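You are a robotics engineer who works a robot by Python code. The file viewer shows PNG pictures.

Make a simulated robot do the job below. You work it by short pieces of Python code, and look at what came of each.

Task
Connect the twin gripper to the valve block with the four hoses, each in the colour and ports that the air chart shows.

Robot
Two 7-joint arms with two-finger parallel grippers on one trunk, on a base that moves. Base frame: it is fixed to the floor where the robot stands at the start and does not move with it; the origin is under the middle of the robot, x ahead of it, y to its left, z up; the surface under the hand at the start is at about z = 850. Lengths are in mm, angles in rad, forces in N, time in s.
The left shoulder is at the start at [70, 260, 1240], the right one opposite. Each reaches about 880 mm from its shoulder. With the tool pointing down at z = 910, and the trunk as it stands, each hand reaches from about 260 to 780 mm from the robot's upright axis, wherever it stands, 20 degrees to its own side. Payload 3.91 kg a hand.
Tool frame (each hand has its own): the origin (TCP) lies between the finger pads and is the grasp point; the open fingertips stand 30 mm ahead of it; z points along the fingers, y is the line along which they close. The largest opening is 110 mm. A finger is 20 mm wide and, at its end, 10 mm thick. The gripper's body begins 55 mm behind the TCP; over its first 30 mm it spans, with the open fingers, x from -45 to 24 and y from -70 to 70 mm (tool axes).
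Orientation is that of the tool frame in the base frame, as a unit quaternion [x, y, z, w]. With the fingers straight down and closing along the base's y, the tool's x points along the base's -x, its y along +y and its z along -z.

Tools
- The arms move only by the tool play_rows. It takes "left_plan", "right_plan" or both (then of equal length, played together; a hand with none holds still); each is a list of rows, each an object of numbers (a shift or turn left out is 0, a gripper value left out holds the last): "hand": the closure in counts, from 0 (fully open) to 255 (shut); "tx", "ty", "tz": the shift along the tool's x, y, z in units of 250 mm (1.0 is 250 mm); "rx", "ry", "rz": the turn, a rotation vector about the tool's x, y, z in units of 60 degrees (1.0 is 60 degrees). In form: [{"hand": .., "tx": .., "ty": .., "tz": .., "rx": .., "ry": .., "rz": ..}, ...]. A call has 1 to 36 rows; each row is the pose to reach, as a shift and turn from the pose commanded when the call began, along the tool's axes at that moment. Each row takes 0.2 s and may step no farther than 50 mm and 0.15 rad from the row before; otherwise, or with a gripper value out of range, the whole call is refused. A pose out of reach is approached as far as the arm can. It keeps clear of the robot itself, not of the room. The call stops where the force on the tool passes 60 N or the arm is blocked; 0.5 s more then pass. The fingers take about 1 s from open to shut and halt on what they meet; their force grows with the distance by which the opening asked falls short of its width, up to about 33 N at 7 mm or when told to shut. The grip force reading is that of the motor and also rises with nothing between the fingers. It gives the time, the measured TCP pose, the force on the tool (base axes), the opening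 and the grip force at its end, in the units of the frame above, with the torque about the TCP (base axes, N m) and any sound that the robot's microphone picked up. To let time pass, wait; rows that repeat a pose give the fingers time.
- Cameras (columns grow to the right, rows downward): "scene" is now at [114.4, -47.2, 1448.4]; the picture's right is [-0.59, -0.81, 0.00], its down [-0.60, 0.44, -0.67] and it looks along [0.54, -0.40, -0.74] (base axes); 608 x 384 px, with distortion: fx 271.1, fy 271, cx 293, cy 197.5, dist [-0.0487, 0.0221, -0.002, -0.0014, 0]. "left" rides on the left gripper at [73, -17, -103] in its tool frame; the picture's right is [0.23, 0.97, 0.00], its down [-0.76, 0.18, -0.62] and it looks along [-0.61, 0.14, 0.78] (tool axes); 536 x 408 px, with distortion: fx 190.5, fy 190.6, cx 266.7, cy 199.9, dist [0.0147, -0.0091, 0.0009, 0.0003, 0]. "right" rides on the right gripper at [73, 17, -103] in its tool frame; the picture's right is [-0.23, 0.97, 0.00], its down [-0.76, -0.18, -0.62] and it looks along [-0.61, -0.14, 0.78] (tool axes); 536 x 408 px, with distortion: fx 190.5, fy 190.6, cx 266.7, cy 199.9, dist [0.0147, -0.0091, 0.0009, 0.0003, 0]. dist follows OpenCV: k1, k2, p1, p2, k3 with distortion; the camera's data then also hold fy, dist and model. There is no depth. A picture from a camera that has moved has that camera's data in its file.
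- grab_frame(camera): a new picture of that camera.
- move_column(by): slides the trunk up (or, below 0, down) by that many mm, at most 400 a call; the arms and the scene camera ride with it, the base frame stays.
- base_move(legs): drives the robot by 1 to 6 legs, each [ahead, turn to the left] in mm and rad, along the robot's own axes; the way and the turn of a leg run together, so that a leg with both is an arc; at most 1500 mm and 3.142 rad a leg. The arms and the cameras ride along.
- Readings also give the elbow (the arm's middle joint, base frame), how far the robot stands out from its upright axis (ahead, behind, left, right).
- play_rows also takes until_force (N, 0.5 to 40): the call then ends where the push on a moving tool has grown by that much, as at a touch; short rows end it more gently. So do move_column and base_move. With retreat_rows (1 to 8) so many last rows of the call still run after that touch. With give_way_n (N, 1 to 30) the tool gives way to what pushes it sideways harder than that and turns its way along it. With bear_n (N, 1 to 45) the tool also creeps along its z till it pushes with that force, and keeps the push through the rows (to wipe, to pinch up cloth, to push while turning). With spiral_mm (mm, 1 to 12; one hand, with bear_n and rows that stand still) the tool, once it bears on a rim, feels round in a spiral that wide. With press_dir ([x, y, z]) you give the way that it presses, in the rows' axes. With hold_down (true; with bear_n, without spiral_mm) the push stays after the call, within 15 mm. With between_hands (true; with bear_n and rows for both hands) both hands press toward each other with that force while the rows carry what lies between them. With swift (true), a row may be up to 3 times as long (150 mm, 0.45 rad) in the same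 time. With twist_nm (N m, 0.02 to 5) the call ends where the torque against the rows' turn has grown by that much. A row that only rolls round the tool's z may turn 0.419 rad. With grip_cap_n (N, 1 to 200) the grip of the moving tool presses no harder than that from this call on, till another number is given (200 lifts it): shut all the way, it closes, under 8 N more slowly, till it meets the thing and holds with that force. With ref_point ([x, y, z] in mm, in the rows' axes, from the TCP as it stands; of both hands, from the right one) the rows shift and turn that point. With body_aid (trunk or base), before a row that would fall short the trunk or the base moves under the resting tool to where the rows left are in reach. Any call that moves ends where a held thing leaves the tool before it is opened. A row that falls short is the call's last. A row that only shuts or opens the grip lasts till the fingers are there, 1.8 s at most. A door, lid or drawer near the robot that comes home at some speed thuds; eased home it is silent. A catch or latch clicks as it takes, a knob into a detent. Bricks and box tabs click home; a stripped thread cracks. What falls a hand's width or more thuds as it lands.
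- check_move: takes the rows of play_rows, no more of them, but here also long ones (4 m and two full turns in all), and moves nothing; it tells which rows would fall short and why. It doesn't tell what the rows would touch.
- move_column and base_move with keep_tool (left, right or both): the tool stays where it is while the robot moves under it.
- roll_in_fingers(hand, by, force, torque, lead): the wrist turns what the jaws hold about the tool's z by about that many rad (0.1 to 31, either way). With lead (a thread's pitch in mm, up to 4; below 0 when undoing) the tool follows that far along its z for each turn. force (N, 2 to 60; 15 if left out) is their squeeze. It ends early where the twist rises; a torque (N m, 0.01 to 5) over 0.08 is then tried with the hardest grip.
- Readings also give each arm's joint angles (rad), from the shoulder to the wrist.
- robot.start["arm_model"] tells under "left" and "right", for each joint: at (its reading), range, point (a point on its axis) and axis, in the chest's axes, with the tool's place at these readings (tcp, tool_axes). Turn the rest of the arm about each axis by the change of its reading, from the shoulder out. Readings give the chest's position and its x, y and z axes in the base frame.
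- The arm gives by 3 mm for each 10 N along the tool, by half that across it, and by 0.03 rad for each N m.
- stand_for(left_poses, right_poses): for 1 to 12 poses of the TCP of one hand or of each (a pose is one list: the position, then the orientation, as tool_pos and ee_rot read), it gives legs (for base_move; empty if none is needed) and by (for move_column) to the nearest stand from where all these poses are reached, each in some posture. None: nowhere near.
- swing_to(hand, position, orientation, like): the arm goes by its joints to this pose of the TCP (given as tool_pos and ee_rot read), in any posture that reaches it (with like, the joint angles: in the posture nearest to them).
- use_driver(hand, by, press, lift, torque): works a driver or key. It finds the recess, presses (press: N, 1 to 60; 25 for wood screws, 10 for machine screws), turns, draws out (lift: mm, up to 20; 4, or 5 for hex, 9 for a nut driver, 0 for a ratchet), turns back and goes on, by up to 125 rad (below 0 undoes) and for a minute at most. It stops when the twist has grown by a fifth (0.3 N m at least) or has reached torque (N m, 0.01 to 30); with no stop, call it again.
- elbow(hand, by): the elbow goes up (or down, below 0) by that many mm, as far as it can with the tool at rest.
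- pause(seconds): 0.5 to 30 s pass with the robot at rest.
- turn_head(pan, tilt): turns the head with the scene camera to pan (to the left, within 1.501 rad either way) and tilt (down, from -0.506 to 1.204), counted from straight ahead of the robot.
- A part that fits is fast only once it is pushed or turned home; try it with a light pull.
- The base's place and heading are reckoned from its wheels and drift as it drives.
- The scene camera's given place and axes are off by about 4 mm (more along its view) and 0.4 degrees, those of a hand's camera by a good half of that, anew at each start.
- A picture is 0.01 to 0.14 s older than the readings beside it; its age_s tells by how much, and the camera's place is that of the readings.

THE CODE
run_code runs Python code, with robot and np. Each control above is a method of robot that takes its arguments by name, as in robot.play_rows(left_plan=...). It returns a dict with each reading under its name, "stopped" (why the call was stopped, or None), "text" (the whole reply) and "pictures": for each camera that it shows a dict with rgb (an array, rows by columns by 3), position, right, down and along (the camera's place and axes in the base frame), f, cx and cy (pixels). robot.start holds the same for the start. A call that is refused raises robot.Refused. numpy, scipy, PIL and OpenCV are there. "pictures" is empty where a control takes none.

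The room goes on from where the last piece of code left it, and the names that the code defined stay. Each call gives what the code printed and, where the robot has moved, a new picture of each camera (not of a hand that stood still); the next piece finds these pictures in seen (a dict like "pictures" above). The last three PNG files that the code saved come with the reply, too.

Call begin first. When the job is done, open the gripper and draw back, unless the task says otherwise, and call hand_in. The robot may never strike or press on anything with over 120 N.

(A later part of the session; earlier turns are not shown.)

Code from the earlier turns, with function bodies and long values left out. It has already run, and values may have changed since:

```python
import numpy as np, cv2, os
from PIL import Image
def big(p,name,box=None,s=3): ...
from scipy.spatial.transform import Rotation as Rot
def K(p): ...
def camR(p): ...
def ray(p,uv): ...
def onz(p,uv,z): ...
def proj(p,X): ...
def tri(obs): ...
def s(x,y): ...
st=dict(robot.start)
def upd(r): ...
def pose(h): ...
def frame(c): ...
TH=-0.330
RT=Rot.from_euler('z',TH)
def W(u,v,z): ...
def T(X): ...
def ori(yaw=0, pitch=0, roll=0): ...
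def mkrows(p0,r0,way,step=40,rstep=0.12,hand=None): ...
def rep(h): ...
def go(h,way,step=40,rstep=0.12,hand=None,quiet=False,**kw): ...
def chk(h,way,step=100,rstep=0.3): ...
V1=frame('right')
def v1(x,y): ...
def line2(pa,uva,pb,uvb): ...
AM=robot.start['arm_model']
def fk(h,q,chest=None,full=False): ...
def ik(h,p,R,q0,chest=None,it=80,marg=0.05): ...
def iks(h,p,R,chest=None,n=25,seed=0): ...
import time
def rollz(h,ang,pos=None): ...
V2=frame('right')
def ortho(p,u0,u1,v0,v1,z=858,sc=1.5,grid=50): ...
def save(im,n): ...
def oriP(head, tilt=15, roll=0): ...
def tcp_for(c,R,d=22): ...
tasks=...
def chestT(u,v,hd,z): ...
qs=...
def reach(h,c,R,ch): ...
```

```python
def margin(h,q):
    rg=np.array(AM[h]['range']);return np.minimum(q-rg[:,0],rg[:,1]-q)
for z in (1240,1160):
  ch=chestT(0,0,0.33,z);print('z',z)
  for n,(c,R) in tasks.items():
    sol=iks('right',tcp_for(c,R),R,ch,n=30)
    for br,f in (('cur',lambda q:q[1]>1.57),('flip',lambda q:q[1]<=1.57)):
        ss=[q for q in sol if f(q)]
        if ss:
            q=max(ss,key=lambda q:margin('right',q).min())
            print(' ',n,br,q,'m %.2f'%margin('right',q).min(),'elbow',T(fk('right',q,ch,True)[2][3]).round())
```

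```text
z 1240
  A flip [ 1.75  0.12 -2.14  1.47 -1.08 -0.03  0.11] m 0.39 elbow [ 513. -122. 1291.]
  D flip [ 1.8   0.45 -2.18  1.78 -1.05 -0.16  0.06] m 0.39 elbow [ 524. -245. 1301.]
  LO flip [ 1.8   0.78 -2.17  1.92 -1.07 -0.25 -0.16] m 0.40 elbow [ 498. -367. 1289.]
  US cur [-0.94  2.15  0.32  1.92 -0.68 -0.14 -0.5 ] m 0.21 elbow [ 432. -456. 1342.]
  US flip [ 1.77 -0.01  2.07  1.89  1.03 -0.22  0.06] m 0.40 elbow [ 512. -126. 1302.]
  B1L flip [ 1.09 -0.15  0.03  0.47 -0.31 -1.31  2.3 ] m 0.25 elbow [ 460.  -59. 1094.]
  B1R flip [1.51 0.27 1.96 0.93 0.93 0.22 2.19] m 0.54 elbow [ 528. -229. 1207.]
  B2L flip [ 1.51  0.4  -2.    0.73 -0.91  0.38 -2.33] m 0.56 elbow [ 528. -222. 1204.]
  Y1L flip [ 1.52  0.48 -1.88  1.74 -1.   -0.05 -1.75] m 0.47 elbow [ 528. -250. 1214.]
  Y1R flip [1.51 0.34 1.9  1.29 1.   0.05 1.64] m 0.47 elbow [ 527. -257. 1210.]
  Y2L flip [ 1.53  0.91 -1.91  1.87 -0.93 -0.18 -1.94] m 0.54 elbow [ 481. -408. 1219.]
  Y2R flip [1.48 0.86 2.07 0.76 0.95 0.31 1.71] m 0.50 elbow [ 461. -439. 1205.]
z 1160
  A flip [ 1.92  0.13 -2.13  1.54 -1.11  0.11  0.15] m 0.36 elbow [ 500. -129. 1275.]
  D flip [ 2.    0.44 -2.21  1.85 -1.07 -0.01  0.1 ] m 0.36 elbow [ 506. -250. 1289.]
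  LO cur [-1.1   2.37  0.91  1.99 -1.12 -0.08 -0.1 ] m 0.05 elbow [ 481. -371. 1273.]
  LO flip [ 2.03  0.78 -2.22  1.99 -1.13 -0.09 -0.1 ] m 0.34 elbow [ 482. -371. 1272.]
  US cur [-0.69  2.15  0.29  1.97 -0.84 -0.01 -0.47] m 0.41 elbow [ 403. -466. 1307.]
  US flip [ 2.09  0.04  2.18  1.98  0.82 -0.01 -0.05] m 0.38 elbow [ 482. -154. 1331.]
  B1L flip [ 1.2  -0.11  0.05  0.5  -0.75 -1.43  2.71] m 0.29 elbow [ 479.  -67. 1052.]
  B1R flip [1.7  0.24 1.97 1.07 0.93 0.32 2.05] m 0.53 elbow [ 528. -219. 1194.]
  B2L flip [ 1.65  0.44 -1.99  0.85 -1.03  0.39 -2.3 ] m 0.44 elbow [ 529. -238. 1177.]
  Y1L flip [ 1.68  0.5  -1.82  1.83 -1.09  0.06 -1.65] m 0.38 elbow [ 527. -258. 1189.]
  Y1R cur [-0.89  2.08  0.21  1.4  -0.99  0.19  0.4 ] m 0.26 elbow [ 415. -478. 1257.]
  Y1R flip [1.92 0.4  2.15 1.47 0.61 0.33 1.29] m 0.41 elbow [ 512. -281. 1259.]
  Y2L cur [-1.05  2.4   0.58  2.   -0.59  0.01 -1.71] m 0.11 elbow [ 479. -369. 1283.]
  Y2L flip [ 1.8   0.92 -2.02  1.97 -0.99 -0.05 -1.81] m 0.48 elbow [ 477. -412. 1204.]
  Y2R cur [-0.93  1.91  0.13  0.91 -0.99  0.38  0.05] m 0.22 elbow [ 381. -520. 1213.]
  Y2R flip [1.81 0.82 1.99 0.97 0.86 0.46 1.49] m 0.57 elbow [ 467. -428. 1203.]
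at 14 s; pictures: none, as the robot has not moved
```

```python
go('right',[(W(470,-400,1250),oriP(-10,20))])
upd(robot.move_column(by=120)); rep('right')
p,q=pose('right')
sol=[x for x in iks('right',p,q,n=60) if x[1]<1.57 and x[2]<0]
qq=max(sol,key=lambda x:margin('right',x).min());print(qq)
try:
    r=upd(robot.swing_to(hand='right',position=p.tolist(),orientation=q.as_quat().tolist(),like=qq.tolist()));print(r['text'])
except robot.Refused as e: print('refused',e)
```

```text
right T [ 470.7 -400.7 1248.9] x [ 0.93 -0.17  0.34] z [ 0.33 -0.06 -0.94] F [0.3 0.9 0.8] gap 110.2 gf 0.1 q [ 0.41  2.3  -0.05  2.23 -1.25  0.48 -0.41] stop None
right T [ 470.8 -401.3 1369.1] x [ 0.93 -0.17  0.34] z [ 0.33 -0.06 -0.94] F [ 0.4 -0.4 -0.4] gap 110.2 gf 0.1 q [ 0.41  2.31 -0.07  2.24 -1.23  0.47 -0.4 ] stop None
Traceback (most recent call last):
  File "code10", line 6, in <module>
    qq=max(sol,key=lambda x:margin('right',x).min());print(qq)
ValueError: max() iterable argument is empty
at 18 s; pictures: scene, right, left
```

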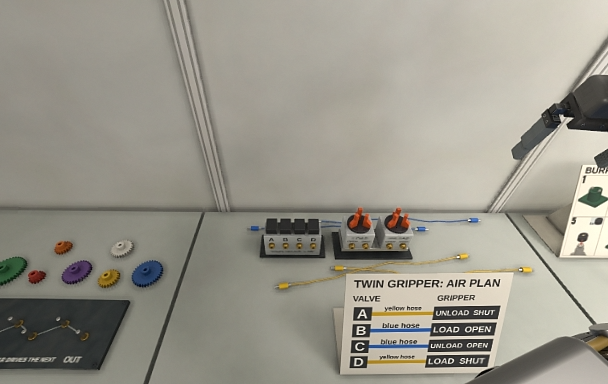

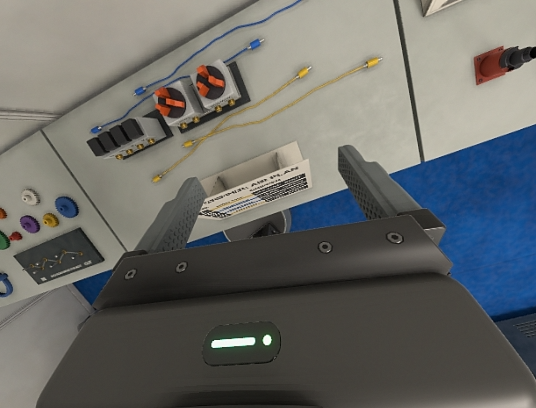

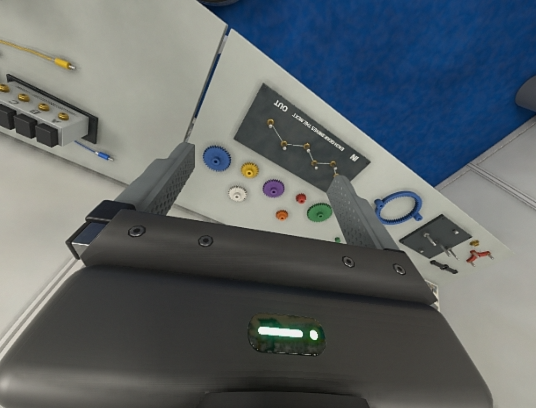

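```python
V3=seen['right']
for tgt,R in [((520,-180,1240),oriP(0,30)),((530,-200,1250),oriP(0,35))]:
    sol=[x for x in iks('right',W(*tgt),R,n=60) if x[1]<1.57 and x[2]<0]
    if sol:
        qq=max(sol,key=lambda x:margin('right',x).min());print(tgt,qq,margin('right',qq).min())
        try:
            r=upd(robot.swing_to(hand='right',position=W(*tgt).tolist(),orientation=R.as_quat().tolist(),like=qq.tolist()));print(r['text']);break
        except robot.Refused as e: print('refused',e)
```

```text
at 18 s; pictures: none, as the robot has not moved
```

```python
print(st['chest position'],st['chest axes'])
for tgt,R in [((520,-180,1240),oriP(0,30)),((560,-100,1200),oriP(0,30)),((600,-100,1150),oriP(0,25)),((600,-100,1100),oriP(0,15)),((600,-50,1200),oriP(0,15))]:
    sol=iks('right',W(*tgt),R,n=60)
    print(tgt,len(sol))
    for q in sorted(sol,key=lambda q:q[0])[::max(1,len(sol)//6)]: print('  ',q)
```

```text
[0.8, 0.2, 1361.2] [[1.0, 0.0, -0.0004], [0.0, 1.0, 0.0002], [0.0004, -0.0002, 1.0]]
(520, -180, 1240) 0
(560, -100, 1200) 9
   [ 2.12  0.59 -2.03  2.32 -1.38 -0.25  0.44]
   [ 2.15  0.57 -2.09  2.32 -1.33 -0.25  0.44]
   [ 2.17  0.57 -2.11  2.32 -1.31 -0.25  0.44]
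   [ 2.18  0.56 -2.13  2.32 -1.29 -0.25  0.44]
   [ 2.27  0.51 -2.28  2.32 -1.16 -0.25  0.43]
   [ 2.3   0.48 -2.34  2.32 -1.1  -0.25  0.43]
   [ 2.37  0.41 -2.46  2.32 -0.97 -0.25  0.43]
   [ 2.38  0.4  -2.49  2.32 -0.94 -0.25  0.43]
   [ 2.38  0.4  -2.49  2.32 -0.94 -0.25  0.43]
(600, -100, 1150) 11
   [ 1.89  0.67 -1.91  2.1  -1.4  -0.29  0.17]
   [ 1.9   0.66 -1.93  2.1  -1.38 -0.28  0.17]
   [ 1.94  0.65 -2.    2.1  -1.33 -0.27  0.17]
   [ 1.95  0.65 -2.01  2.1  -1.32 -0.27  0.18]
   [ 1.95  0.65 -2.01  2.1  -1.32 -0.27  0.18]
   [ 1.97  0.64 -2.03  2.1  -1.3  -0.27  0.18]
   [ 2.1   0.57 -2.26  2.11 -1.11 -0.24  0.2 ]
   [ 2.11  0.56 -2.28  2.11 -1.1  -0.24  0.2 ]
   [ 2.18  0.5  -2.42  2.12 -0.97 -0.22  0.22]
   [ 2.21  0.47 -2.49  2.12 -0.9  -0.21  0.23]
   [ 2.21  0.46 -2.49  2.12 -0.9  -0.21  0.23]
(600, -100, 1100) 12
   [ 1.71  0.69 -1.79  1.94 -1.41 -0.21 -0.  ]
   [ 1.73  0.69 -1.82  1.94 -1.39 -0.2   0.  ]
   [ 1.74  0.69 -1.84  1.94 -1.37 -0.2   0.01]
   [ 1.76  0.68 -1.88  1.95 -1.34 -0.19  0.01]
   [ 1.83  0.66 -2.    1.95 -1.26 -0.17  0.03]
   [ 2.01  0.56 -2.32  1.97 -1.   -0.1   0.08]
(600, -50, 1200) 9
   [ 1.98  0.54 -1.86  1.89 -1.42  0.04  0.08]
   [ 1.98  0.54 -1.87  1.89 -1.41  0.05  0.08]
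   [ 1.99  0.54 -1.89  1.89 -1.39  0.05  0.08]
   [ 2.    0.54 -1.9   1.89 -1.38  0.06  0.08]
   [ 2.    0.54 -1.9   1.89 -1.38  0.06  0.08]
   [ 2.03  0.53 -1.94  1.9  -1.34  0.07  0.09]
   [ 2.17  0.46 -2.2   1.92 -1.12  0.13  0.13]
   [ 2.19  0.45 -2.22  1.92 -1.1   0.14  0.14]
   [ 2.32  0.33 -2.49  1.94 -0.82  0.2   0.2 ]
at 18 s; pictures: none, as the robot has not moved
```

```python
tgt,R=(550,-50,1230),oriP(0,15)
sol=[x for x in iks('right',W(*tgt),R,n=80) if x[1]<1.57 and x[2]<0]
qq=max(sol,key=lambda x:margin('right',x).min());print(tgt,qq,margin('right',qq).min())
try:
    r=upd(robot.swing_to(hand='right',position=W(*tgt).tolist(),orientation=R.as_quat().tolist(),like=qq.tolist()));print(r['text'])
except robot.Refused as e: print('refused',e)
```

```text
(550, -50, 1230) [ 2.31  0.44 -2.21  2.1  -1.09  0.18  0.3 ] 0.35955984859888135
clock: 22.1
left_tool_pos: [454.0, 359.0, 1317.1]
left_ee_rot: [0.001, 1.0, -0.001, 0.0]
left_force: [-0.3, 0.1, 0.1]
left_ft_torque: [-0.03, -0.01, -0.02]
left_finger_gap: 110.0
left_gripper_force: 0.1
left_joint angles: [2.482, 0.782, -2.161, 1.946, -1.459, 0.604, 2.58]
left_elbow: [259.5, 509.8, 1576.0]
right_tool_pos: [505.1, -225.6, 1229.7]
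right_ee_rot: [0.978, -0.163, 0.128, 0.022]
right_force: [0.8, -0.2, 0.0]
right_ft_torque: [0.04, -0.01, 0.01]
right_finger_gap: 110.2
right_gripper_force: 0.0
right_joint angles: [2.297, 0.445, -2.189, 2.091, -1.108, 0.188, 0.295]
right_elbow: [343.8, -398.4, 1578.8]
trunk travel left (down, up): [-870.0, 70.0]
robot x, y, heading: [-0.4, 4.2, -0.001]
stands out: [565.0, 284.0, 589.0, 477.0]
chest position: [-1.0, 0.4, 1358.9]
chest axes: [[1.0, 0.0, -0.0001], [0.0, 1.0, -0.0003], [0.0001, 0.0003, 1.0]]
head pan, tilt: [-0.328, 0.749]
at 22 s; pictures: scene, right
```

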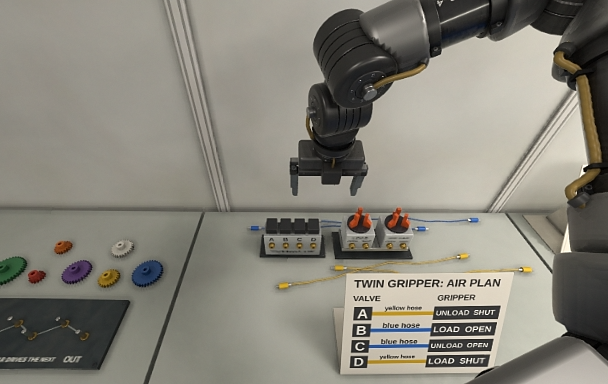

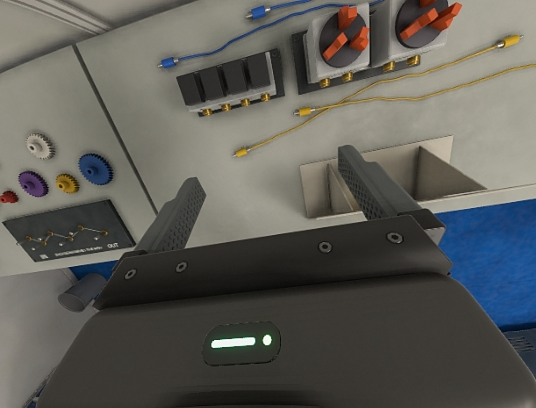

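```python
upd(robot.move_column(by=-120)); rep('right')
views=[]
def snap(h='right'):
    p=frame(h); p=dict(p); p['tcp']=pose(h); views.append(p); return p
go('right',[(W(575,20,960),oriP(0,25))],hand=160)
a=snap()
print(T(st['right_elbow']))
go('right',[(W(560,0,950),oriP(90,15))],hand=160)
b=snap()
print(T(st['right_elbow']))
big(a,'a.png',(60,0,500,260),3);big(b,'b.png',(60,0,536,280),2.8)
```

```text
right T [ 550.1  -50.3 1110.7] x [ 0.97 -0.    0.26] z [ 0.26 -0.   -0.97] F [ 0.6  0.5 -0.1] gap 110.2 gf 0.0 q [ 2.3   0.44 -2.19  2.09 -1.11  0.19  0.3 ] stop None
right T [576.7  20.1 960.3] x [ 0.9  -0.01  0.43] z [ 0.43 -0.   -0.9 ] F [-0.   0.3 -0.6] gap 41.1 gf 0.0 q [ 1.89  0.22 -2.2   1.92 -1.12 -0.29  0.41] stop None
[ 510.49 -163.4  1336.6 ]
right T [559.2   0.5 948.4] x [-0.    0.97  0.25] z [-0.    0.25 -0.97] F [-0.7 -1.1 -0.5] gap 41.1 gf 0.0 q [ 1.84  0.52 -2.16  1.86 -0.82  0.09 -1.5 ] stop None
[ 519.08 -273.03 1315.4 ]
at 29 s; pictures: scene, right, left, a.png, b.png
```

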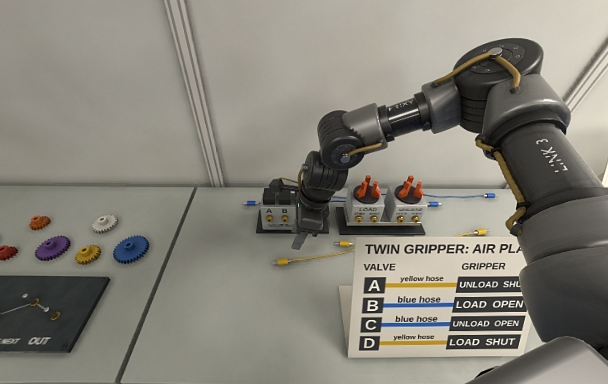

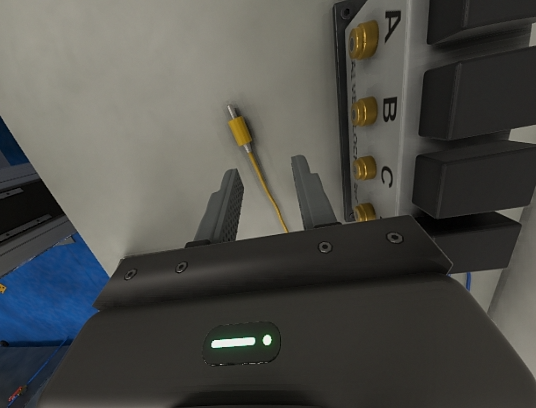

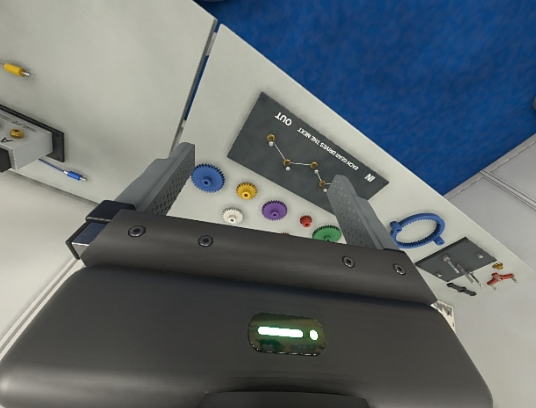

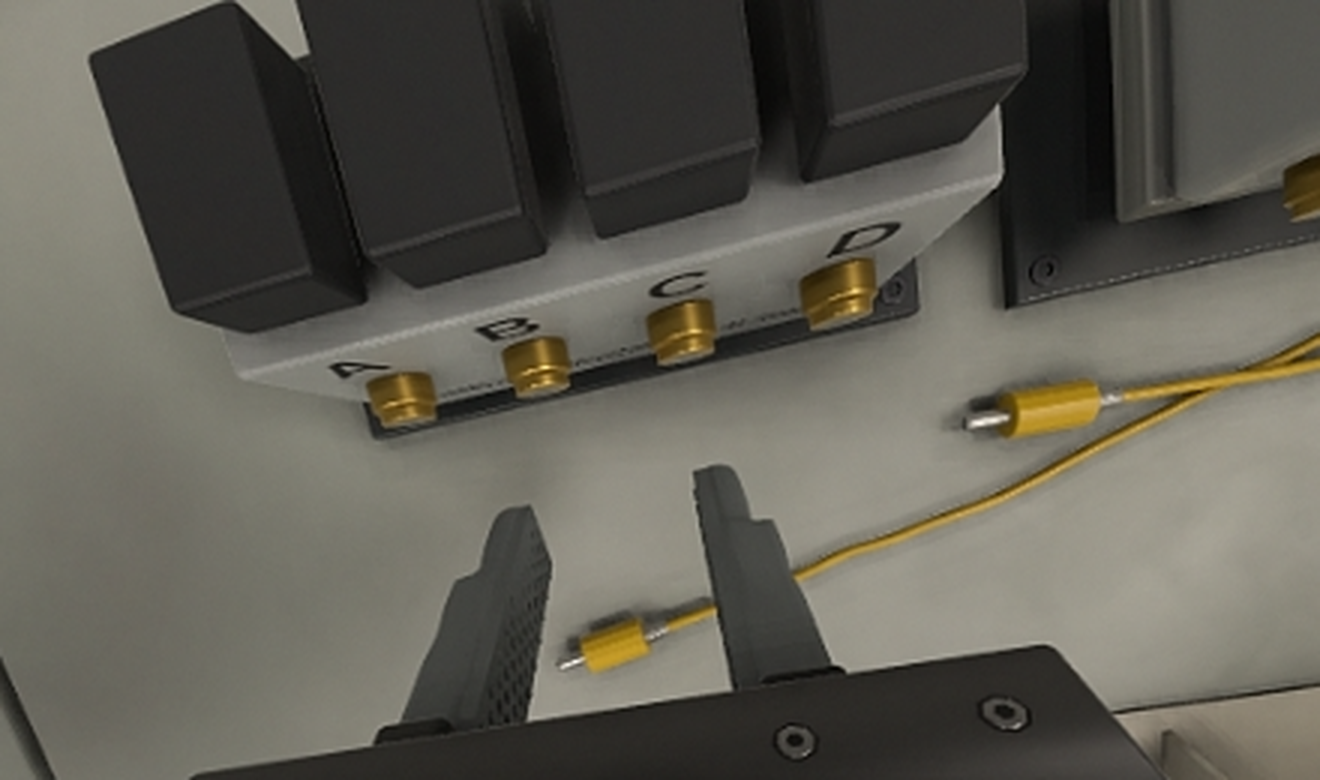

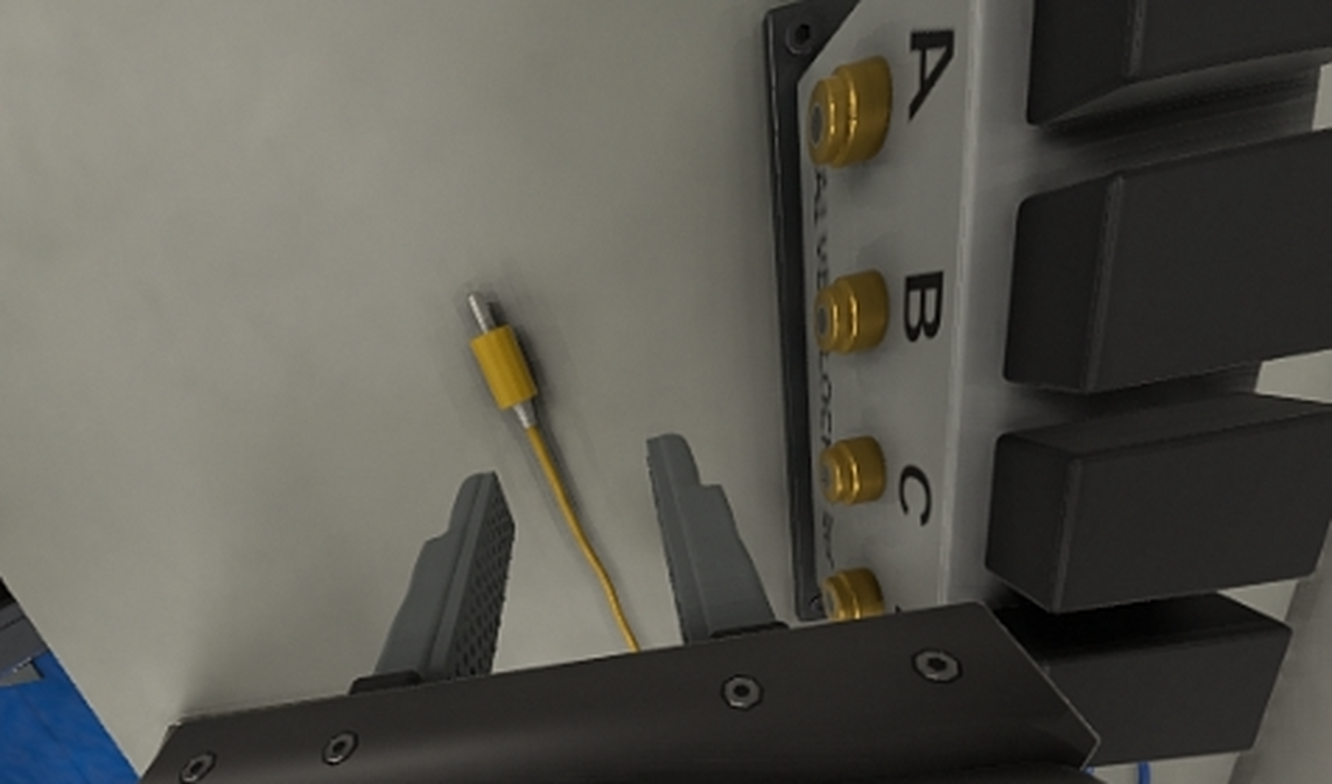

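```python
for c,R in [((510,50,930),oriP(100,15)),((540,20,930),oriP(140,10)),((560,-40,960),oriP(40,20)),((585,-110,965),oriP(0,18)),((585,-200,965),oriP(0,18)),((585,-300,965),oriP(0,18))]:
    go('right',[(W(*c),R)],hand=160); snap(); print('   elbow',T(st['right_elbow']).round())
save(np.vstack([np.hstack([views[i]['rgb'][:280] for i in (2,3,4)]),np.hstack([views[i]['rgb'][:280] for i in (5,6,7)])]),'a.png')
```

```text
right T [508.   49.1 929.9] x [-0.17  0.95  0.26] z [-0.05  0.26 -0.96] F [-0.9 -0.6  1. ] gap 41.1 gf 0.1 q [ 1.79  0.4  -2.13  1.9  -0.8   0.04 -1.53] stop None
   elbow [ 525. -224. 1301.]
right T [540.8  21.5 930.2] x [-0.75  0.63  0.18] z [-0.13  0.12 -0.98] F [-0.   0.3 -0.2] gap 41.1 gf 0.1 q [ 1.84  0.35 -2.23  1.72 -0.84  0.28 -2.31] stop None
   elbow [ 522. -210. 1314.]
right T [560.5 -40.5 961.4] x [0.72 0.6  0.35] z [ 0.27  0.22 -0.94] F [ 0.6  0.4 -0.2] gap 41.1 gf 0.1 q [ 1.81  0.64 -2.06  2.08 -1.   -0.3  -0.56] stop None
   elbow [ 513. -311. 1304.]
right T [ 585.2 -111.4  966.6] x [ 0.95 -0.01  0.31] z [ 0.31  0.   -0.95] F [-0.2  0.2 -1.1] gap 41.1 gf 0.0 q [ 1.86  0.66 -2.1   2.05 -1.19 -0.27  0.1 ] stop None
   elbow [ 508. -325. 1314.]
right T [ 585.2 -198.6  965.5] x [0.95 0.01 0.31] z [ 0.31  0.   -0.95] F [-0.8  0.2  0.6] gap 41.1 gf 0.0 q [ 1.91  0.91 -2.16  2.12 -1.17 -0.29 -0.11] stop None
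   elbow [ 475. -410. 1307.]
right T [ 584.6 -300.9  964.6] x [0.95 0.   0.31] z [ 0.31 -0.01 -0.95] F [1.  0.5 0.4] gap 41.1 gf 0.0 q [ 1.96  1.22 -2.16  2.09 -1.2  -0.28 -0.42] stop None
   elbow [ 404. -502. 1281.]
at 39 s; pictures: scene, right, a.png
```

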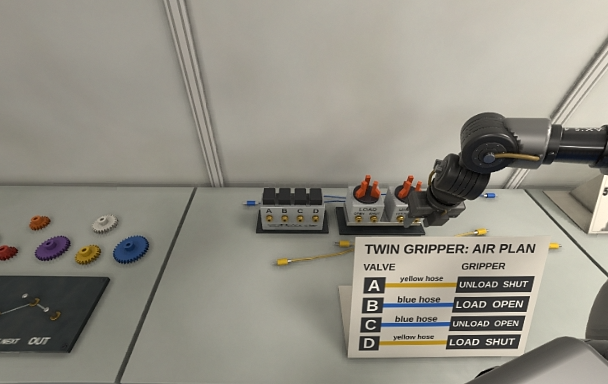

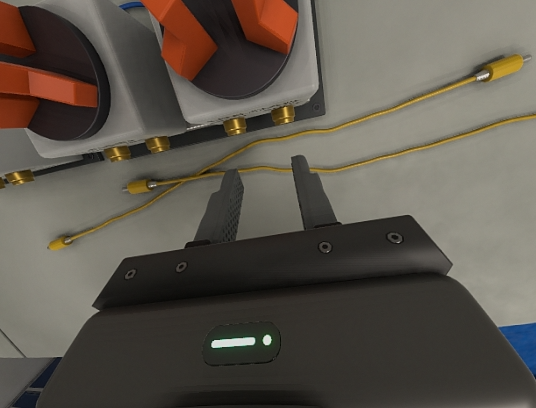

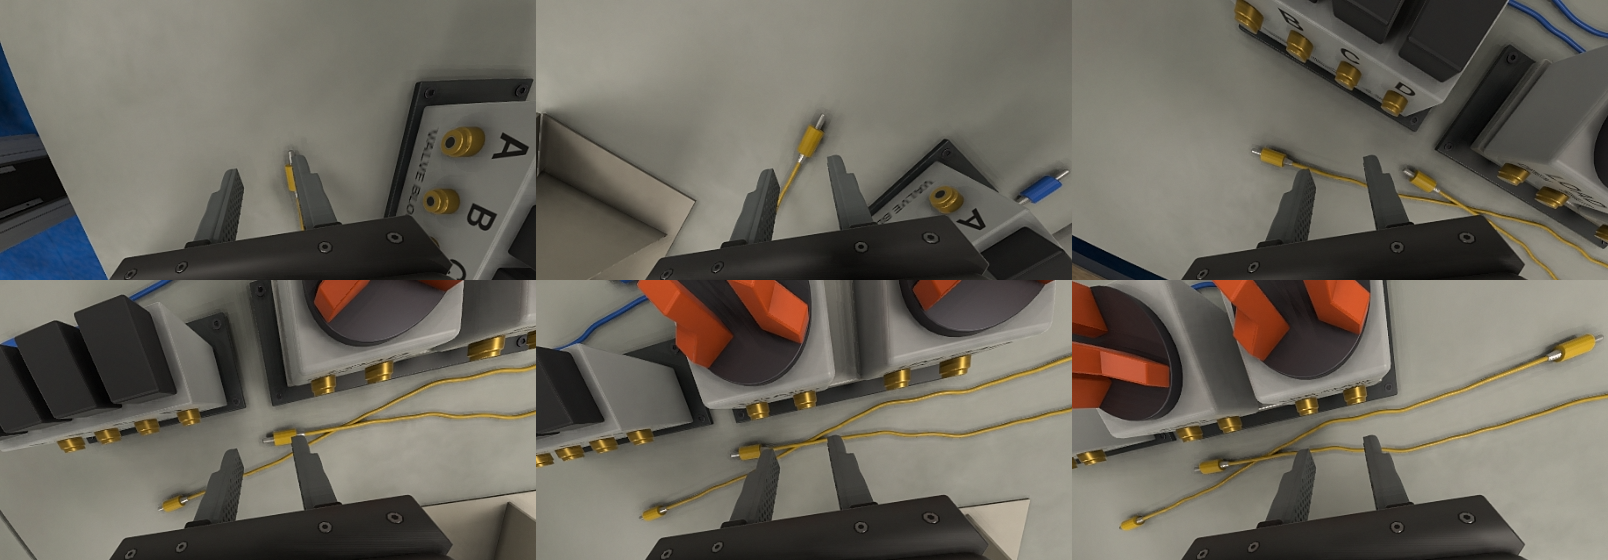

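```python
from scipy.optimize import least_squares
from scipy.spatial import ConvexHull
RTm=RT.as_matrix()
def chroma(p,col='y'):
    im=p['rgb'].astype(np.float32)
    if col=='y': return (im[...,0]-im[...,2])/(im.sum(2)/3+30)
    return (im[...,2]-im[...,0])/(im.sum(2)/3+30)
def camT(p,he=np.zeros(6),dv=np.zeros(6)):
    Rc=RTm.T@camR(p); o=T(p['position'])
    o=o+Rc@he[:3]+dv[:3]; Rc=Rot.from_rotvec(dv[3:]).as_matrix()@Rc@Rot.from_rotvec(he[3:]).as_matrix()
    return o,Rc
def pj(p,cam,X):
    o,Rc=cam;c=(np.atleast_2d(X)-o)@Rc; x=c[:,0]/c[:,2];y=c[:,1]/c[:,2];r2=x*x+y*y
    k1,k2,p1,p2,k3=p['dist'];f=1+k1*r2+k2*r2*r2
    return np.c_[(x*f+2*p1*x*y+p2*(r2+2*x*x))*p['f']+p['cx'],(y*f+p1*(r2+2*y*y)+2*p2*x*y)*p['fy']+p['cy']]
ang=np.linspace(0,2*np.pi,28,endpoint=False)
def cyl(a,b,r):
    d=(b-a)/np.linalg.norm(b-a);e1=np.cross(d,[0.01,0.02,1]);e1/=np.linalg.norm(e1);e2=np.cross(d,e1)
    c=r*(np.outer(np.cos(ang),e1)+np.outer(np.sin(ang),e2));return np.vstack([a+c,b+c])
def hull(uv): return uv[ConvexHull(uv).vertices]
def sdist(H,pts):
    E=np.roll(H,-1,0)-H;L=np.linalg.norm(E,axis=1)+1e-9;N=np.c_[E[:,1],-E[:,0]]/L[:,None]
    return (pts@N.T-(H*N).sum(1)).max(1)
def contour(ch,c,rad,thr,up=4):
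    x0,y0=int(c[0]-rad),int(c[1]-rad);x1,y1=int(c[0]+rad)+1,int(c[1]+rad)+1
    x0=max(x0,0);y0=max(y0,0);sub=ch[y0:y1,x0:x1]
    if sub.shape[0]<6 or sub.shape[1]<6: return None
    m=(cv2.resize(sub,None,fx=up,fy=up,interpolation=cv2.INTER_CUBIC)>thr).astype(np.uint8)
    cs,_=cv2.findContours(m,cv2.RETR_EXTERNAL,cv2.CHAIN_APPROX_NONE)
    if not cs: return None
    cc=((c[0]-x0+.5)*up,(c[1]-y0+.5)*up)
    k=max(cs,key=lambda k:cv2.pointPolygonTest(k,cc,True))[:,0].astype(float)
    ok=(k[:,0]>0)&(k[:,1]>0)&(k[:,0]<m.shape[1]-1)&(k[:,1]<m.shape[0]-1)
    k=k[ok][::4]
    return (k+.5)/up-.5+[x0,y0]
names=['A','B','C','D','LO','LS','UO','US']
port0=np.array([[634,v,904] for v in (84,41.3,-1.4,-44,-164,-206,-282,-324)],float)
use={0:'A B C D',1:'A B C',2:'A B',3:'A',4:'B C D LO LS',5:'A B C D LO LS UO',6:'B C D LO LS UO US',7:'LO LS UO US',8:'A B C D LO LS UO US'}
vv=views[:8]+[V1]
obs=[]
for i,p in enumerate(vv):
    ch=chroma(p);cam=camT(p)
    for n in use[i].split():
        j=names.index(n);X=port0[j]+[7,0,0];c=pj(p,cam,X)[0];d=np.linalg.norm(X-cam[0])
        k=contour(ch,c,190*17/((X-cam[0])@cam[1][:,2])*1.25,0.38)
        if k is not None and len(k)>10: obs.append((i,j,k))
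def portres(x,show=False):
    he=np.r_[x[:3],x[3:6]/200];r1,r2,l1,l2,phi=x[6:11];Pp=x[11:35].reshape(8,3);dv=x[35:].reshape(-1,6)
    cams=[camT(p,he,np.r_[dv[i,:3],dv[i,3:]/200]) for i,p in enumerate(vv)]
    ax=np.array([np.cos(phi/100),np.sin(phi/100),0]);res=[];Hs=[]
    for i,j,k in obs:
        H1=hull(pj(vv[i],cams[i],cyl(Pp[j]+ax*l1,Pp[j]+ax*l2,r1)));H2=hull(pj(vv[i],cams[i],cyl(Pp[j],Pp[j]+ax*l2,r2)))
        e=np.minimum(sdist(H1,k),sdist(H2,k));res.append(e/0.5*np.sqrt(12/len(k)));Hs.append((H1,H2,e))
    if show: return Hs
    return np.concatenate(res+[x[:3]/2.5,x[3:6]/0.9,(dv[:,:3]/0.6).ravel(),(dv[:,3:]/0.35).ravel(),(Pp[:,2]-Pp[:,2].mean())/0.7])
x0=np.r_[np.zeros(6),10,8,5,14,0,port0.ravel(),np.zeros(6*len(vv))]
t=time.time();sol=least_squares(portres,x0,loss='soft_l1',max_nfev=25,diff_step=None,x_scale=1.0);print(time.time()-t)
x=sol.x;print('he',x[:6],'model',x[6:11]);print(x[11:35].reshape(8,3));print(x[35:].reshape(-1,6))
Hs=portres(x,True);tiles=[]
for (i,j,k),(H1,H2,e) in zip(obs,Hs):
    c=H2.mean(0).round().astype(int);im=cv2.copyMakeBorder(vv[i]['rgb'],30,30,30,30,0)[c[1]+6:c[1]+54,c[0]+6:c[0]+54];im=cv2.resize(im,None,fx=3,fy=3,interpolation=cv2.INTER_CUBIC)
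    for H in(H1,H2): cv2.polylines(im,[(((H-c+24)+.5)*3*16-8).astype(np.int32)],True,(255,0,0),1,cv2.LINE_AA,4)
    cv2.putText(im,'%d %s %.2f'%(i,names[j],e.std()),(2,12),0,0.4,(255,255,255));tiles.append(im)
while len(tiles)%9: tiles.append(tiles[0]*0)
save(np.vstack([np.hstack(tiles[i:i+9]) for i in range(0,len(tiles),9)]),'a.png')
```

```text
187.37815403938293
he [ 1.71 -0.67  1.48  2.13 -0.64 -0.7 ] model [ 8.87  7.67 10.97  3.24 -0.04]
[[ 629.66   77.19  910.46]
 [ 629.44   35.47  909.95]
 [ 629.02   -6.66  910.11]
 [ 628.6   -48.78  910.44]
 [ 627.58 -166.36  910.66]
 [ 627.2  -207.94  910.83]
 [ 626.5  -281.32  911.02]
 [ 626.18 -322.77  911.14]]
[[ 0.02 -0.46  2.36 -0.11  0.16 -0.19]
 [-0.58  0.44  0.16  0.02  0.42  0.09]
 [ 0.71  0.74  0.21  0.07 -0.22  0.11]
 [-0.02 -0.5  -0.22 -0.09  0.04 -0.08]
 [-0.94 -0.04  1.35 -0.34  0.94  0.14]
 [ 0.51 -0.48 -0.67  0.02 -1.25  0.25]
 [ 0.08  0.7  -0.55  0.29 -0.47 -0.16]
 [-0.41 -0.2  -1.24 -0.11 -0.08 -0.1 ]
 [ 0.41  0.08  0.12  0.15 -0.03  0.  ]]
at 39 s; pictures: a.png
```

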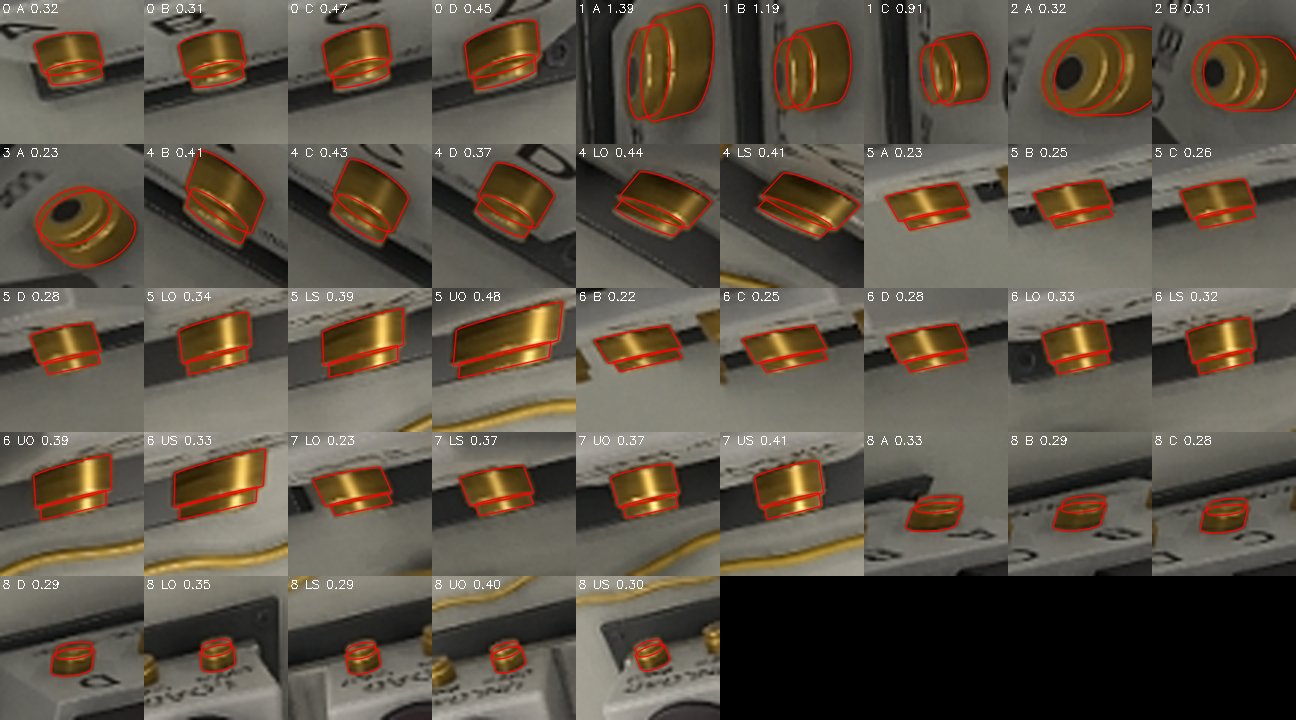

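```python
from scipy.sparse import lil_matrix
def hull(uv):
    return uv[cv2.convexHull(uv.astype(np.float32),clockwise=False,returnPoints=False)[:,0]]
print(sdist(hull(np.array([[0,0],[10,0],[10,10],[0,10.]])),np.array([[5,5.],[12,5]])))
def cyl(a,b,r):
    d=(b-a);d=d/np.sqrt(d@d);e1=np.array([d[1],-d[0],0.]);e1/=np.sqrt(e1@e1);e2=np.array([d[1]*e1[2]-d[2]*e1[1],d[2]*e1[0]-d[0]*e1[2],d[0]*e1[1]-d[1]*e1[0]])
    c=r*(CA*e1+SA*e2);return np.vstack([a+c,b+c])
CA=np.cos(ang)[:,None];SA=np.sin(ang)[:,None]
xP=x.copy();HE=np.r_[x[:3],x[3:6]/200]
plug0=np.array([[531,40,860,100],[587,-128,860,90],[626,-530,860,-80]],float)
useP={0:[0,1],1:[0],3:[0],4:[0,1],5:[0,1],6:[0,1],7:[0,1,2],8:[1,2]}
obsP=[]
for i,js in useP.items():
    p=vv[i];ch=chroma(p);cam=camT(p,HE)
    for j in js:
        X=plug0[j,:3];c=pj(p,cam,X)[0]
        k=contour(ch,c,190*24/((X-cam[0])@cam[1][:,2])*1.25,0.45)
        if k is not None and len(k)>10: obsP.append((i,j,k))
obs2=[(i,j,k) for i,j,k in obs if i!=1]+[(i,j,k[k[:,0]>k[:,0].min()+6]) for i,j,k in obs if i==1]
nv=len(vv)
def ax3(h,p=0):
    h=np.radians(h);p=np.radians(p);return np.array([np.cos(h)*np.cos(p),np.sin(h)*np.cos(p),np.sin(p)])
def allres(x,show=False):
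    he=np.r_[x[:3],x[3:6]/200];r1,r2,l1,l2,phi=x[6:11];Pp=x[11:35].reshape(8,3);dv=x[35:35+6*nv].reshape(-1,6);rs,ls=x[35+6*nv:37+6*nv];Q=x[37+6*nv:].reshape(-1,4)
    cams=[camT(p,he,np.r_[dv[i,:3],dv[i,3:]/200]) for i,p in enumerate(vv)]
    ax=np.array([np.cos(phi/100),np.sin(phi/100),0]);res=[];Hs=[]
    for i,j,k in obs2:
        H1=hull(pj(vv[i],cams[i],cyl(Pp[j]+ax*l1,Pp[j]+ax*l2,r1)));H2=hull(pj(vv[i],cams[i],cyl(Pp[j],Pp[j]+ax*l2,r2)))
        e=np.minimum(sdist(H1,k),sdist(H2,k));res.append(e/0.5*np.sqrt(12/len(k)))
    for i,j,k in obsP:
        a=ax3(Q[j,3])*ls/2;H=hull(pj(vv[i],cams[i],cyl(Q[j,:3]-a,Q[j,:3]+a,rs)));e=sdist(H,k);res.append(e/0.5*np.sqrt(12/len(k)));Hs.append((H,e))
    if show: return Hs
    return np.concatenate(res+[x[:3]/2.5,x[3:6]/0.9,(dv[:,:3]/0.6).ravel(),(dv[:,3:]/0.35).ravel(),(Pp[:,2]-Pp[:,2].mean())/0.5,(Q[:,2]-Q[:,2].mean())/0.5])
x0=np.r_[xP,8,26,plug0.ravel()]
def gn(f,x0,it=12,c=1.0,h=0.02,lam=1e-3,tmax=100):
    x=np.array(x0,float);t0=time.time()
    cost=lambda r:np.sum(np.sqrt(1+(r/c)**2)-1)
    for _ in range(it):
        r=f(x);J=np.array([(f(x+h*e)-r)/h for e in np.eye(len(x))]).T;w=1/np.sqrt(1+(r/c)**2)
        A=J.T@(J*w[:,None]);g=J.T@(w*r)
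        for s_ in(1,0.5,0.2,0.05):
            dx=-s_*np.linalg.solve(A+lam*np.eye(len(x)),g)
            if cost(f(x+dx))<cost(r): x=x+dx;break
        else: break
        if np.abs(dx).max()<0.01 or time.time()-t0>tmax: break
    return x,A,cost(f(x))
t=time.time();x,A_,c_=gn(allres,x0,c=0.6);print(time.time()-t,c_)
sd=np.sqrt(np.diag(np.linalg.inv(A_)))
print('he',x[:6],sd[:6],'model',x[6:11]);print(x[11:35].reshape(8,3),sd[11:14]);print(x[35:35+6*nv].reshape(-1,6));print(x[35+6*nv:])
xA=x.copy();tiles=[]
for (i,j,k),(H,e) in zip(obsP,allres(x,True)):
    c=H.mean(0).round().astype(int);im=cv2.copyMakeBorder(vv[i]['rgb'],40,40,40,40,0)[c[1]+8:c[1]+72,c[0]+8:c[0]+72];im=cv2.resize(im,None,fx=3,fy=3,interpolation=cv2.INTER_CUBIC)
    cv2.polylines(im,[(((H-c+32)+.5)*3*16-8).astype(np.int32)],True,(255,0,0),1,cv2.LINE_AA,4)
    cv2.putText(im,'%d %s %.2f'%(i,j,e.std()),(2,12),0,0.4,(255,255,255));tiles.append(im)
while len(tiles)%6: tiles.append(tiles[0]*0)
save(np.vstack([np.hstack(tiles[i:i+6]) for i in range(0,len(tiles),6)]),'a.png')
```

```text
[-5.  2.]
58.34643220901489 847.1888452747031
he [ 1.08 -2.34  0.04  0.21  0.02 -0.33] [0.41 0.73 1.39 0.38 0.26 0.38] model [ 8.88  7.65 11.2   3.5  -0.31]
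[[ 629.76   77.38  911.37]
 [ 629.55   35.68  911.19]
 [ 629.2    -6.19  911.19]
 [ 628.84  -48.11  911.22]
 [ 627.84 -165.91  911.63]
 [ 627.49 -207.61  911.84]
 [ 626.82 -281.2   911.93]
 [ 626.53 -322.84  911.81]] [0.55 0.52 1.56]
[[ 0.1  -0.02  1.64  0.05 -0.12  0.07]
 [-0.08  0.13 -0.5   0.03 -0.03  0.01]
 [ 0.92  0.2   0.05  0.04 -0.14  0.03]
 [-0.11 -0.74  0.04 -0.    0.02 -0.65]
 [-1.59  0.29  0.78 -0.08 -0.07 -0.04]
 [ 1.61  0.02 -0.14  0.13  0.09  0.31]
 [ 0.44  0.78  0.02  0.66 -0.02 -0.08]
 [-0.19 -0.45 -0.16  0.21  0.17  0.  ]
 [ 0.13  0.14 -0.04 -0.03 -0.04  0.12]]
[   7.61   24.01  533.54   40.57  859.29  100.53  591.72 -127.18  858.97   88.34  631.28 -533.37  858.93  -81.71]
at 39 s; pictures: a.png
```

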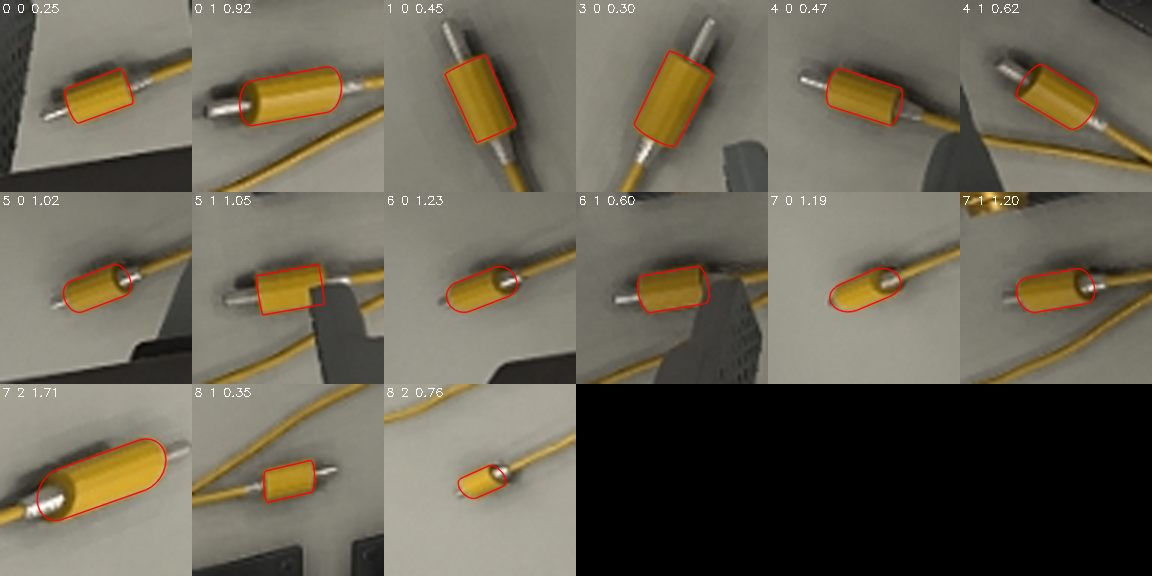

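```python
HE=np.r_[xA[:3],xA[3:6]/200];PORT=dict(zip(names,xA[11:35].reshape(8,3)));RS,LS_=7.65,24.0;ZP=859.0
def snap(h='right'):
    p=dict(frame(h));p['tcp']=pose(h);views.append(p);return p
def onzT(p,uv,z):
    o,Rc=camT(p,HE);x=cv2.undistortPoints(np.array([[uv]],float),K(p),np.array(p['dist'],float))[0,0];d=Rc@[x[0],x[1],1];return o+d*(z-o[2])/d[2]
def crop(p,c,half=40,s=8,polys=(),pts=()):
    c=np.round(c).astype(int);im=cv2.copyMakeBorder(p['rgb'],200,200,200,200,0)[c[1]+200-half:c[1]+200+half,c[0]+200-half:c[0]+200+half]
    im=cv2.resize(im,None,fx=s,fy=s,interpolation=cv2.INTER_CUBIC)
    for H in polys: cv2.polylines(im,[(((H-c+half)+.5)*s*16-8).astype(np.int32)],True,(255,0,0),1,cv2.LINE_AA,4)
    for q in pts: cv2.circle(im,tuple((((q-c+half)+.5)*s).astype(int)),1,(0,255,0),-1)
    return im
def plugpolys(p,cam,c,a):
    return [hull(pj(p,cam,cyl(c-a*12,c+a*12,RS))),hull(pj(p,cam,cyl(c+a*12,c+a*26,3)))]
def findplug(p,guess,col='y',z=None,name='a.png'):
    z=ZP if z is None else z
    cam=camT(p,HE);X=np.array([guess[0],guess[1],z]);c=pj(p,cam,X)[0]
    k=contour(chroma(p,col),c,190*28/((X-cam[0])@cam[1][:,2])*1.2,0.45)
    m=k.mean(0);X=onzT(p,m,z)
    def f(x):
        a=ax3(x[2])*12;C=np.array([x[0],x[1],z]);return sdist(hull(pj(p,cam,cyl(C-a,C+a,RS))),k)/0.4
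    x,A,cst=gn(f,[X[0],X[1],guess[2]],it=25,c=0.7)
    C=np.array([x[0],x[1],z]);save(crop(p,pj(p,cam,C)[0],45,8,plugpolys(p,cam,C,ax3(x[2])),k),name)
    print('plug',x,'med',np.median(np.abs(f(x)))*0.4);return x
def cnt(gap): return int(round(255*(1-gap/110.2)))
def at(c,R,d=25.5,up=0): return (W(c[0],c[1],c[2]+up)-R.apply([0,0,d]),R)
R=oriP(100.5,12)
go('right',[(W(565,-50,975),oriP(0,15)),at((533.5,40.6,ZP),R,up=30)],hand=cnt(34))
p=snap();g=findplug(p,(533.5,40.6,100.5))
```

```text
right T [534.9  37.9 914.3] x [-0.18  0.96  0.21] z [-0.03  0.21 -0.98] F [-0.   0.1 -0.2] gap 34.3 gf 0.1 q [ 1.74  0.42 -2.08  1.8  -0.89  0.05 -1.62] stop None
plug [534.38  40.88 100.69] med 0.19713442082456822
at 44 s; pictures: scene, right, a.png
```

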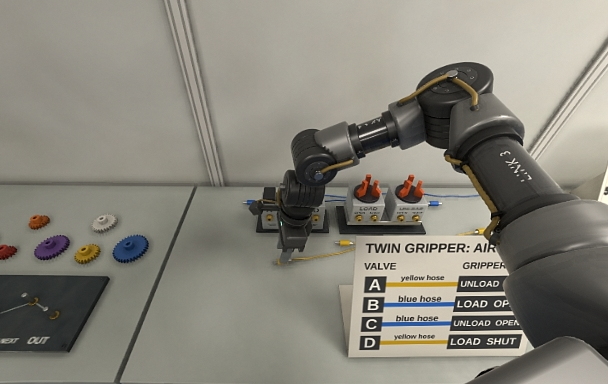

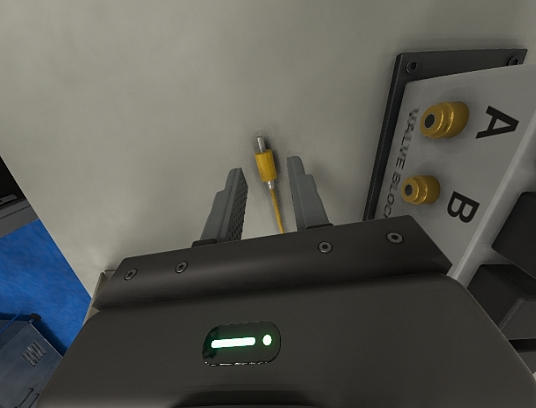

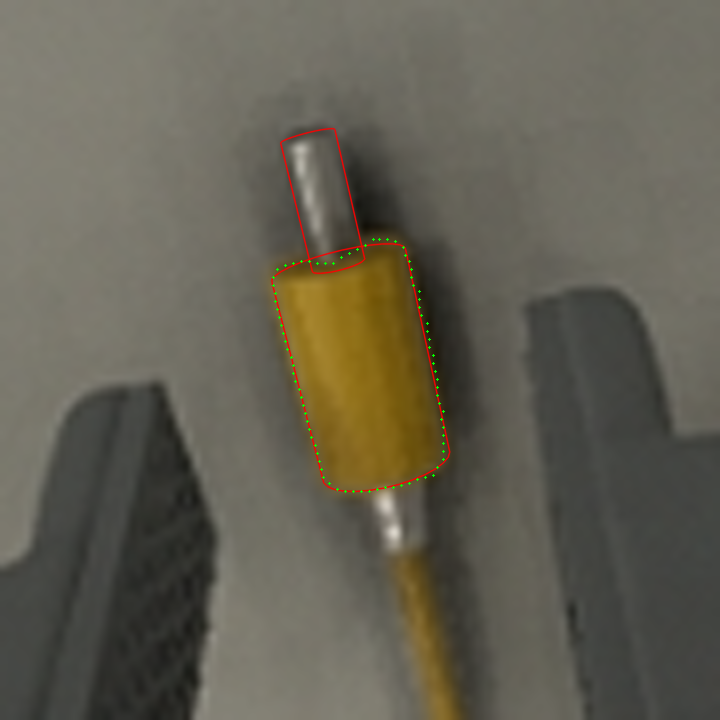

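```python
def rel(h,dT,n=1,hand=None,rotT=None,quiet=False,pre=[],**kw):
    # relative move in table axes, n equal rows
    p0,r0=pose(h);rows=[]
    for i in range(1,n+1):
        t=r0.inv().apply(RT.apply(np.array(dT,float)*i/n))/250
        d=dict(tx=float(t[0]),ty=float(t[1]),tz=float(t[2]))
        if rotT is not None:
            w=r0.inv().apply(RT.apply(np.array(rotT,float)*i/n))/(np.pi/3);d.update(rx=float(w[0]),ry=float(w[1]),rz=float(w[2]))
        if hand is not None: d['hand']=hand
        rows.append(d)
    r=upd(robot.play_rows(**{h+'_plan':rows},**kw))
    if not quiet: rep(h)
    return r
def grip(c,h='right',n=2,**kw):
    r=upd(robot.play_rows(**{h+'_plan':[{'hand':c}]*n},**kw));rep(h);return r
c=np.array([g[0],g[1],ZP])-1.0*ax3(g[2]);R=oriP(g[2],12)
go('right',[at(c,R,up=6)],step=12)
r=rel('right',(0,0,-12),n=24,until_force=2.5)
print(r['text'])
p=snap();g2=findplug(p,g)
```

```text
right T [535.   32.5 890.1] x [-0.18  0.96  0.21] z [-0.04  0.2  -0.98] F [ 0.1 -0.2 -0.2] gap 34.3 gf 0.1 q [ 1.69  0.41 -2.1   1.77 -0.87  0.04 -1.66] stop None
right T [535.7  33.8 881.7] x [-0.18  0.96  0.21] z [-0.04  0.2  -0.98] F [-0.3 -0.7  1.1] gap 34.2 gf 0.1 q [ 1.67  0.41 -2.1   1.76 -0.86  0.02 -1.67] stop stopped in row 21 (right hand): the force on the tool changed by as much as was asked; the commanded pose now lies on the row's line, as far along as the tool got
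clock: 49.7
left_tool_pos: [452.2, 357.0, 1197.5]
left_ee_rot: [0.001, 1.0, -0.001, 0.0]
left_force: [-0.5, 0.3, 1.1]
left_ft_torque: [0.02, 0.01, -0.02]
left_finger_gap: 110.0
left_gripper_force: 0.0
left_joint angles: [2.489, 0.778, -2.157, 1.939, -1.468, 0.613, 2.573]
left_elbow: [258.3, 506.0, 1454.2]
right_tool_pos: [517.7, -141.6, 881.7]
right_ee_rot: [0.753, 0.65, 0.078, -0.068]
right_force: [-0.5, -0.6, 1.1]
right_ft_torque: [-0.01, 0.01, -0.01]
right_finger_gap: 34.2
right_gripper_force: 0.1
right_joint angles: [1.67, 0.408, -2.103, 1.756, -0.864, 0.024, -1.667]
right_elbow: [431.6, -388.7, 1253.2]
right joints allow a turn about the tool's z of: [4.887, -1.396]
trunk travel left (down, up): [-745.0, 195.0]
robot x, y, heading: [-0.4, 4.2, -0.001]
stands out: [575.0, 284.0, 588.0, 462.0]
chest position: [-0.3, 0.4, 1234.6]
chest axes: [[1.0, 0.0, -0.0001], [0.0, 1.0, -0.0001], [0.0001, 0.0001, 1.0]]
head pan, tilt: [-0.328, 0.749]
stopped in row 21 (right hand): the force on the tool changed by as much as was asked; the commanded pose now lies on the row's line, as far along as the tool got
plug [533.19  41.54  99.33] med 0.3965414054185743
at 50 s; pictures: scene, right, a.png
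```

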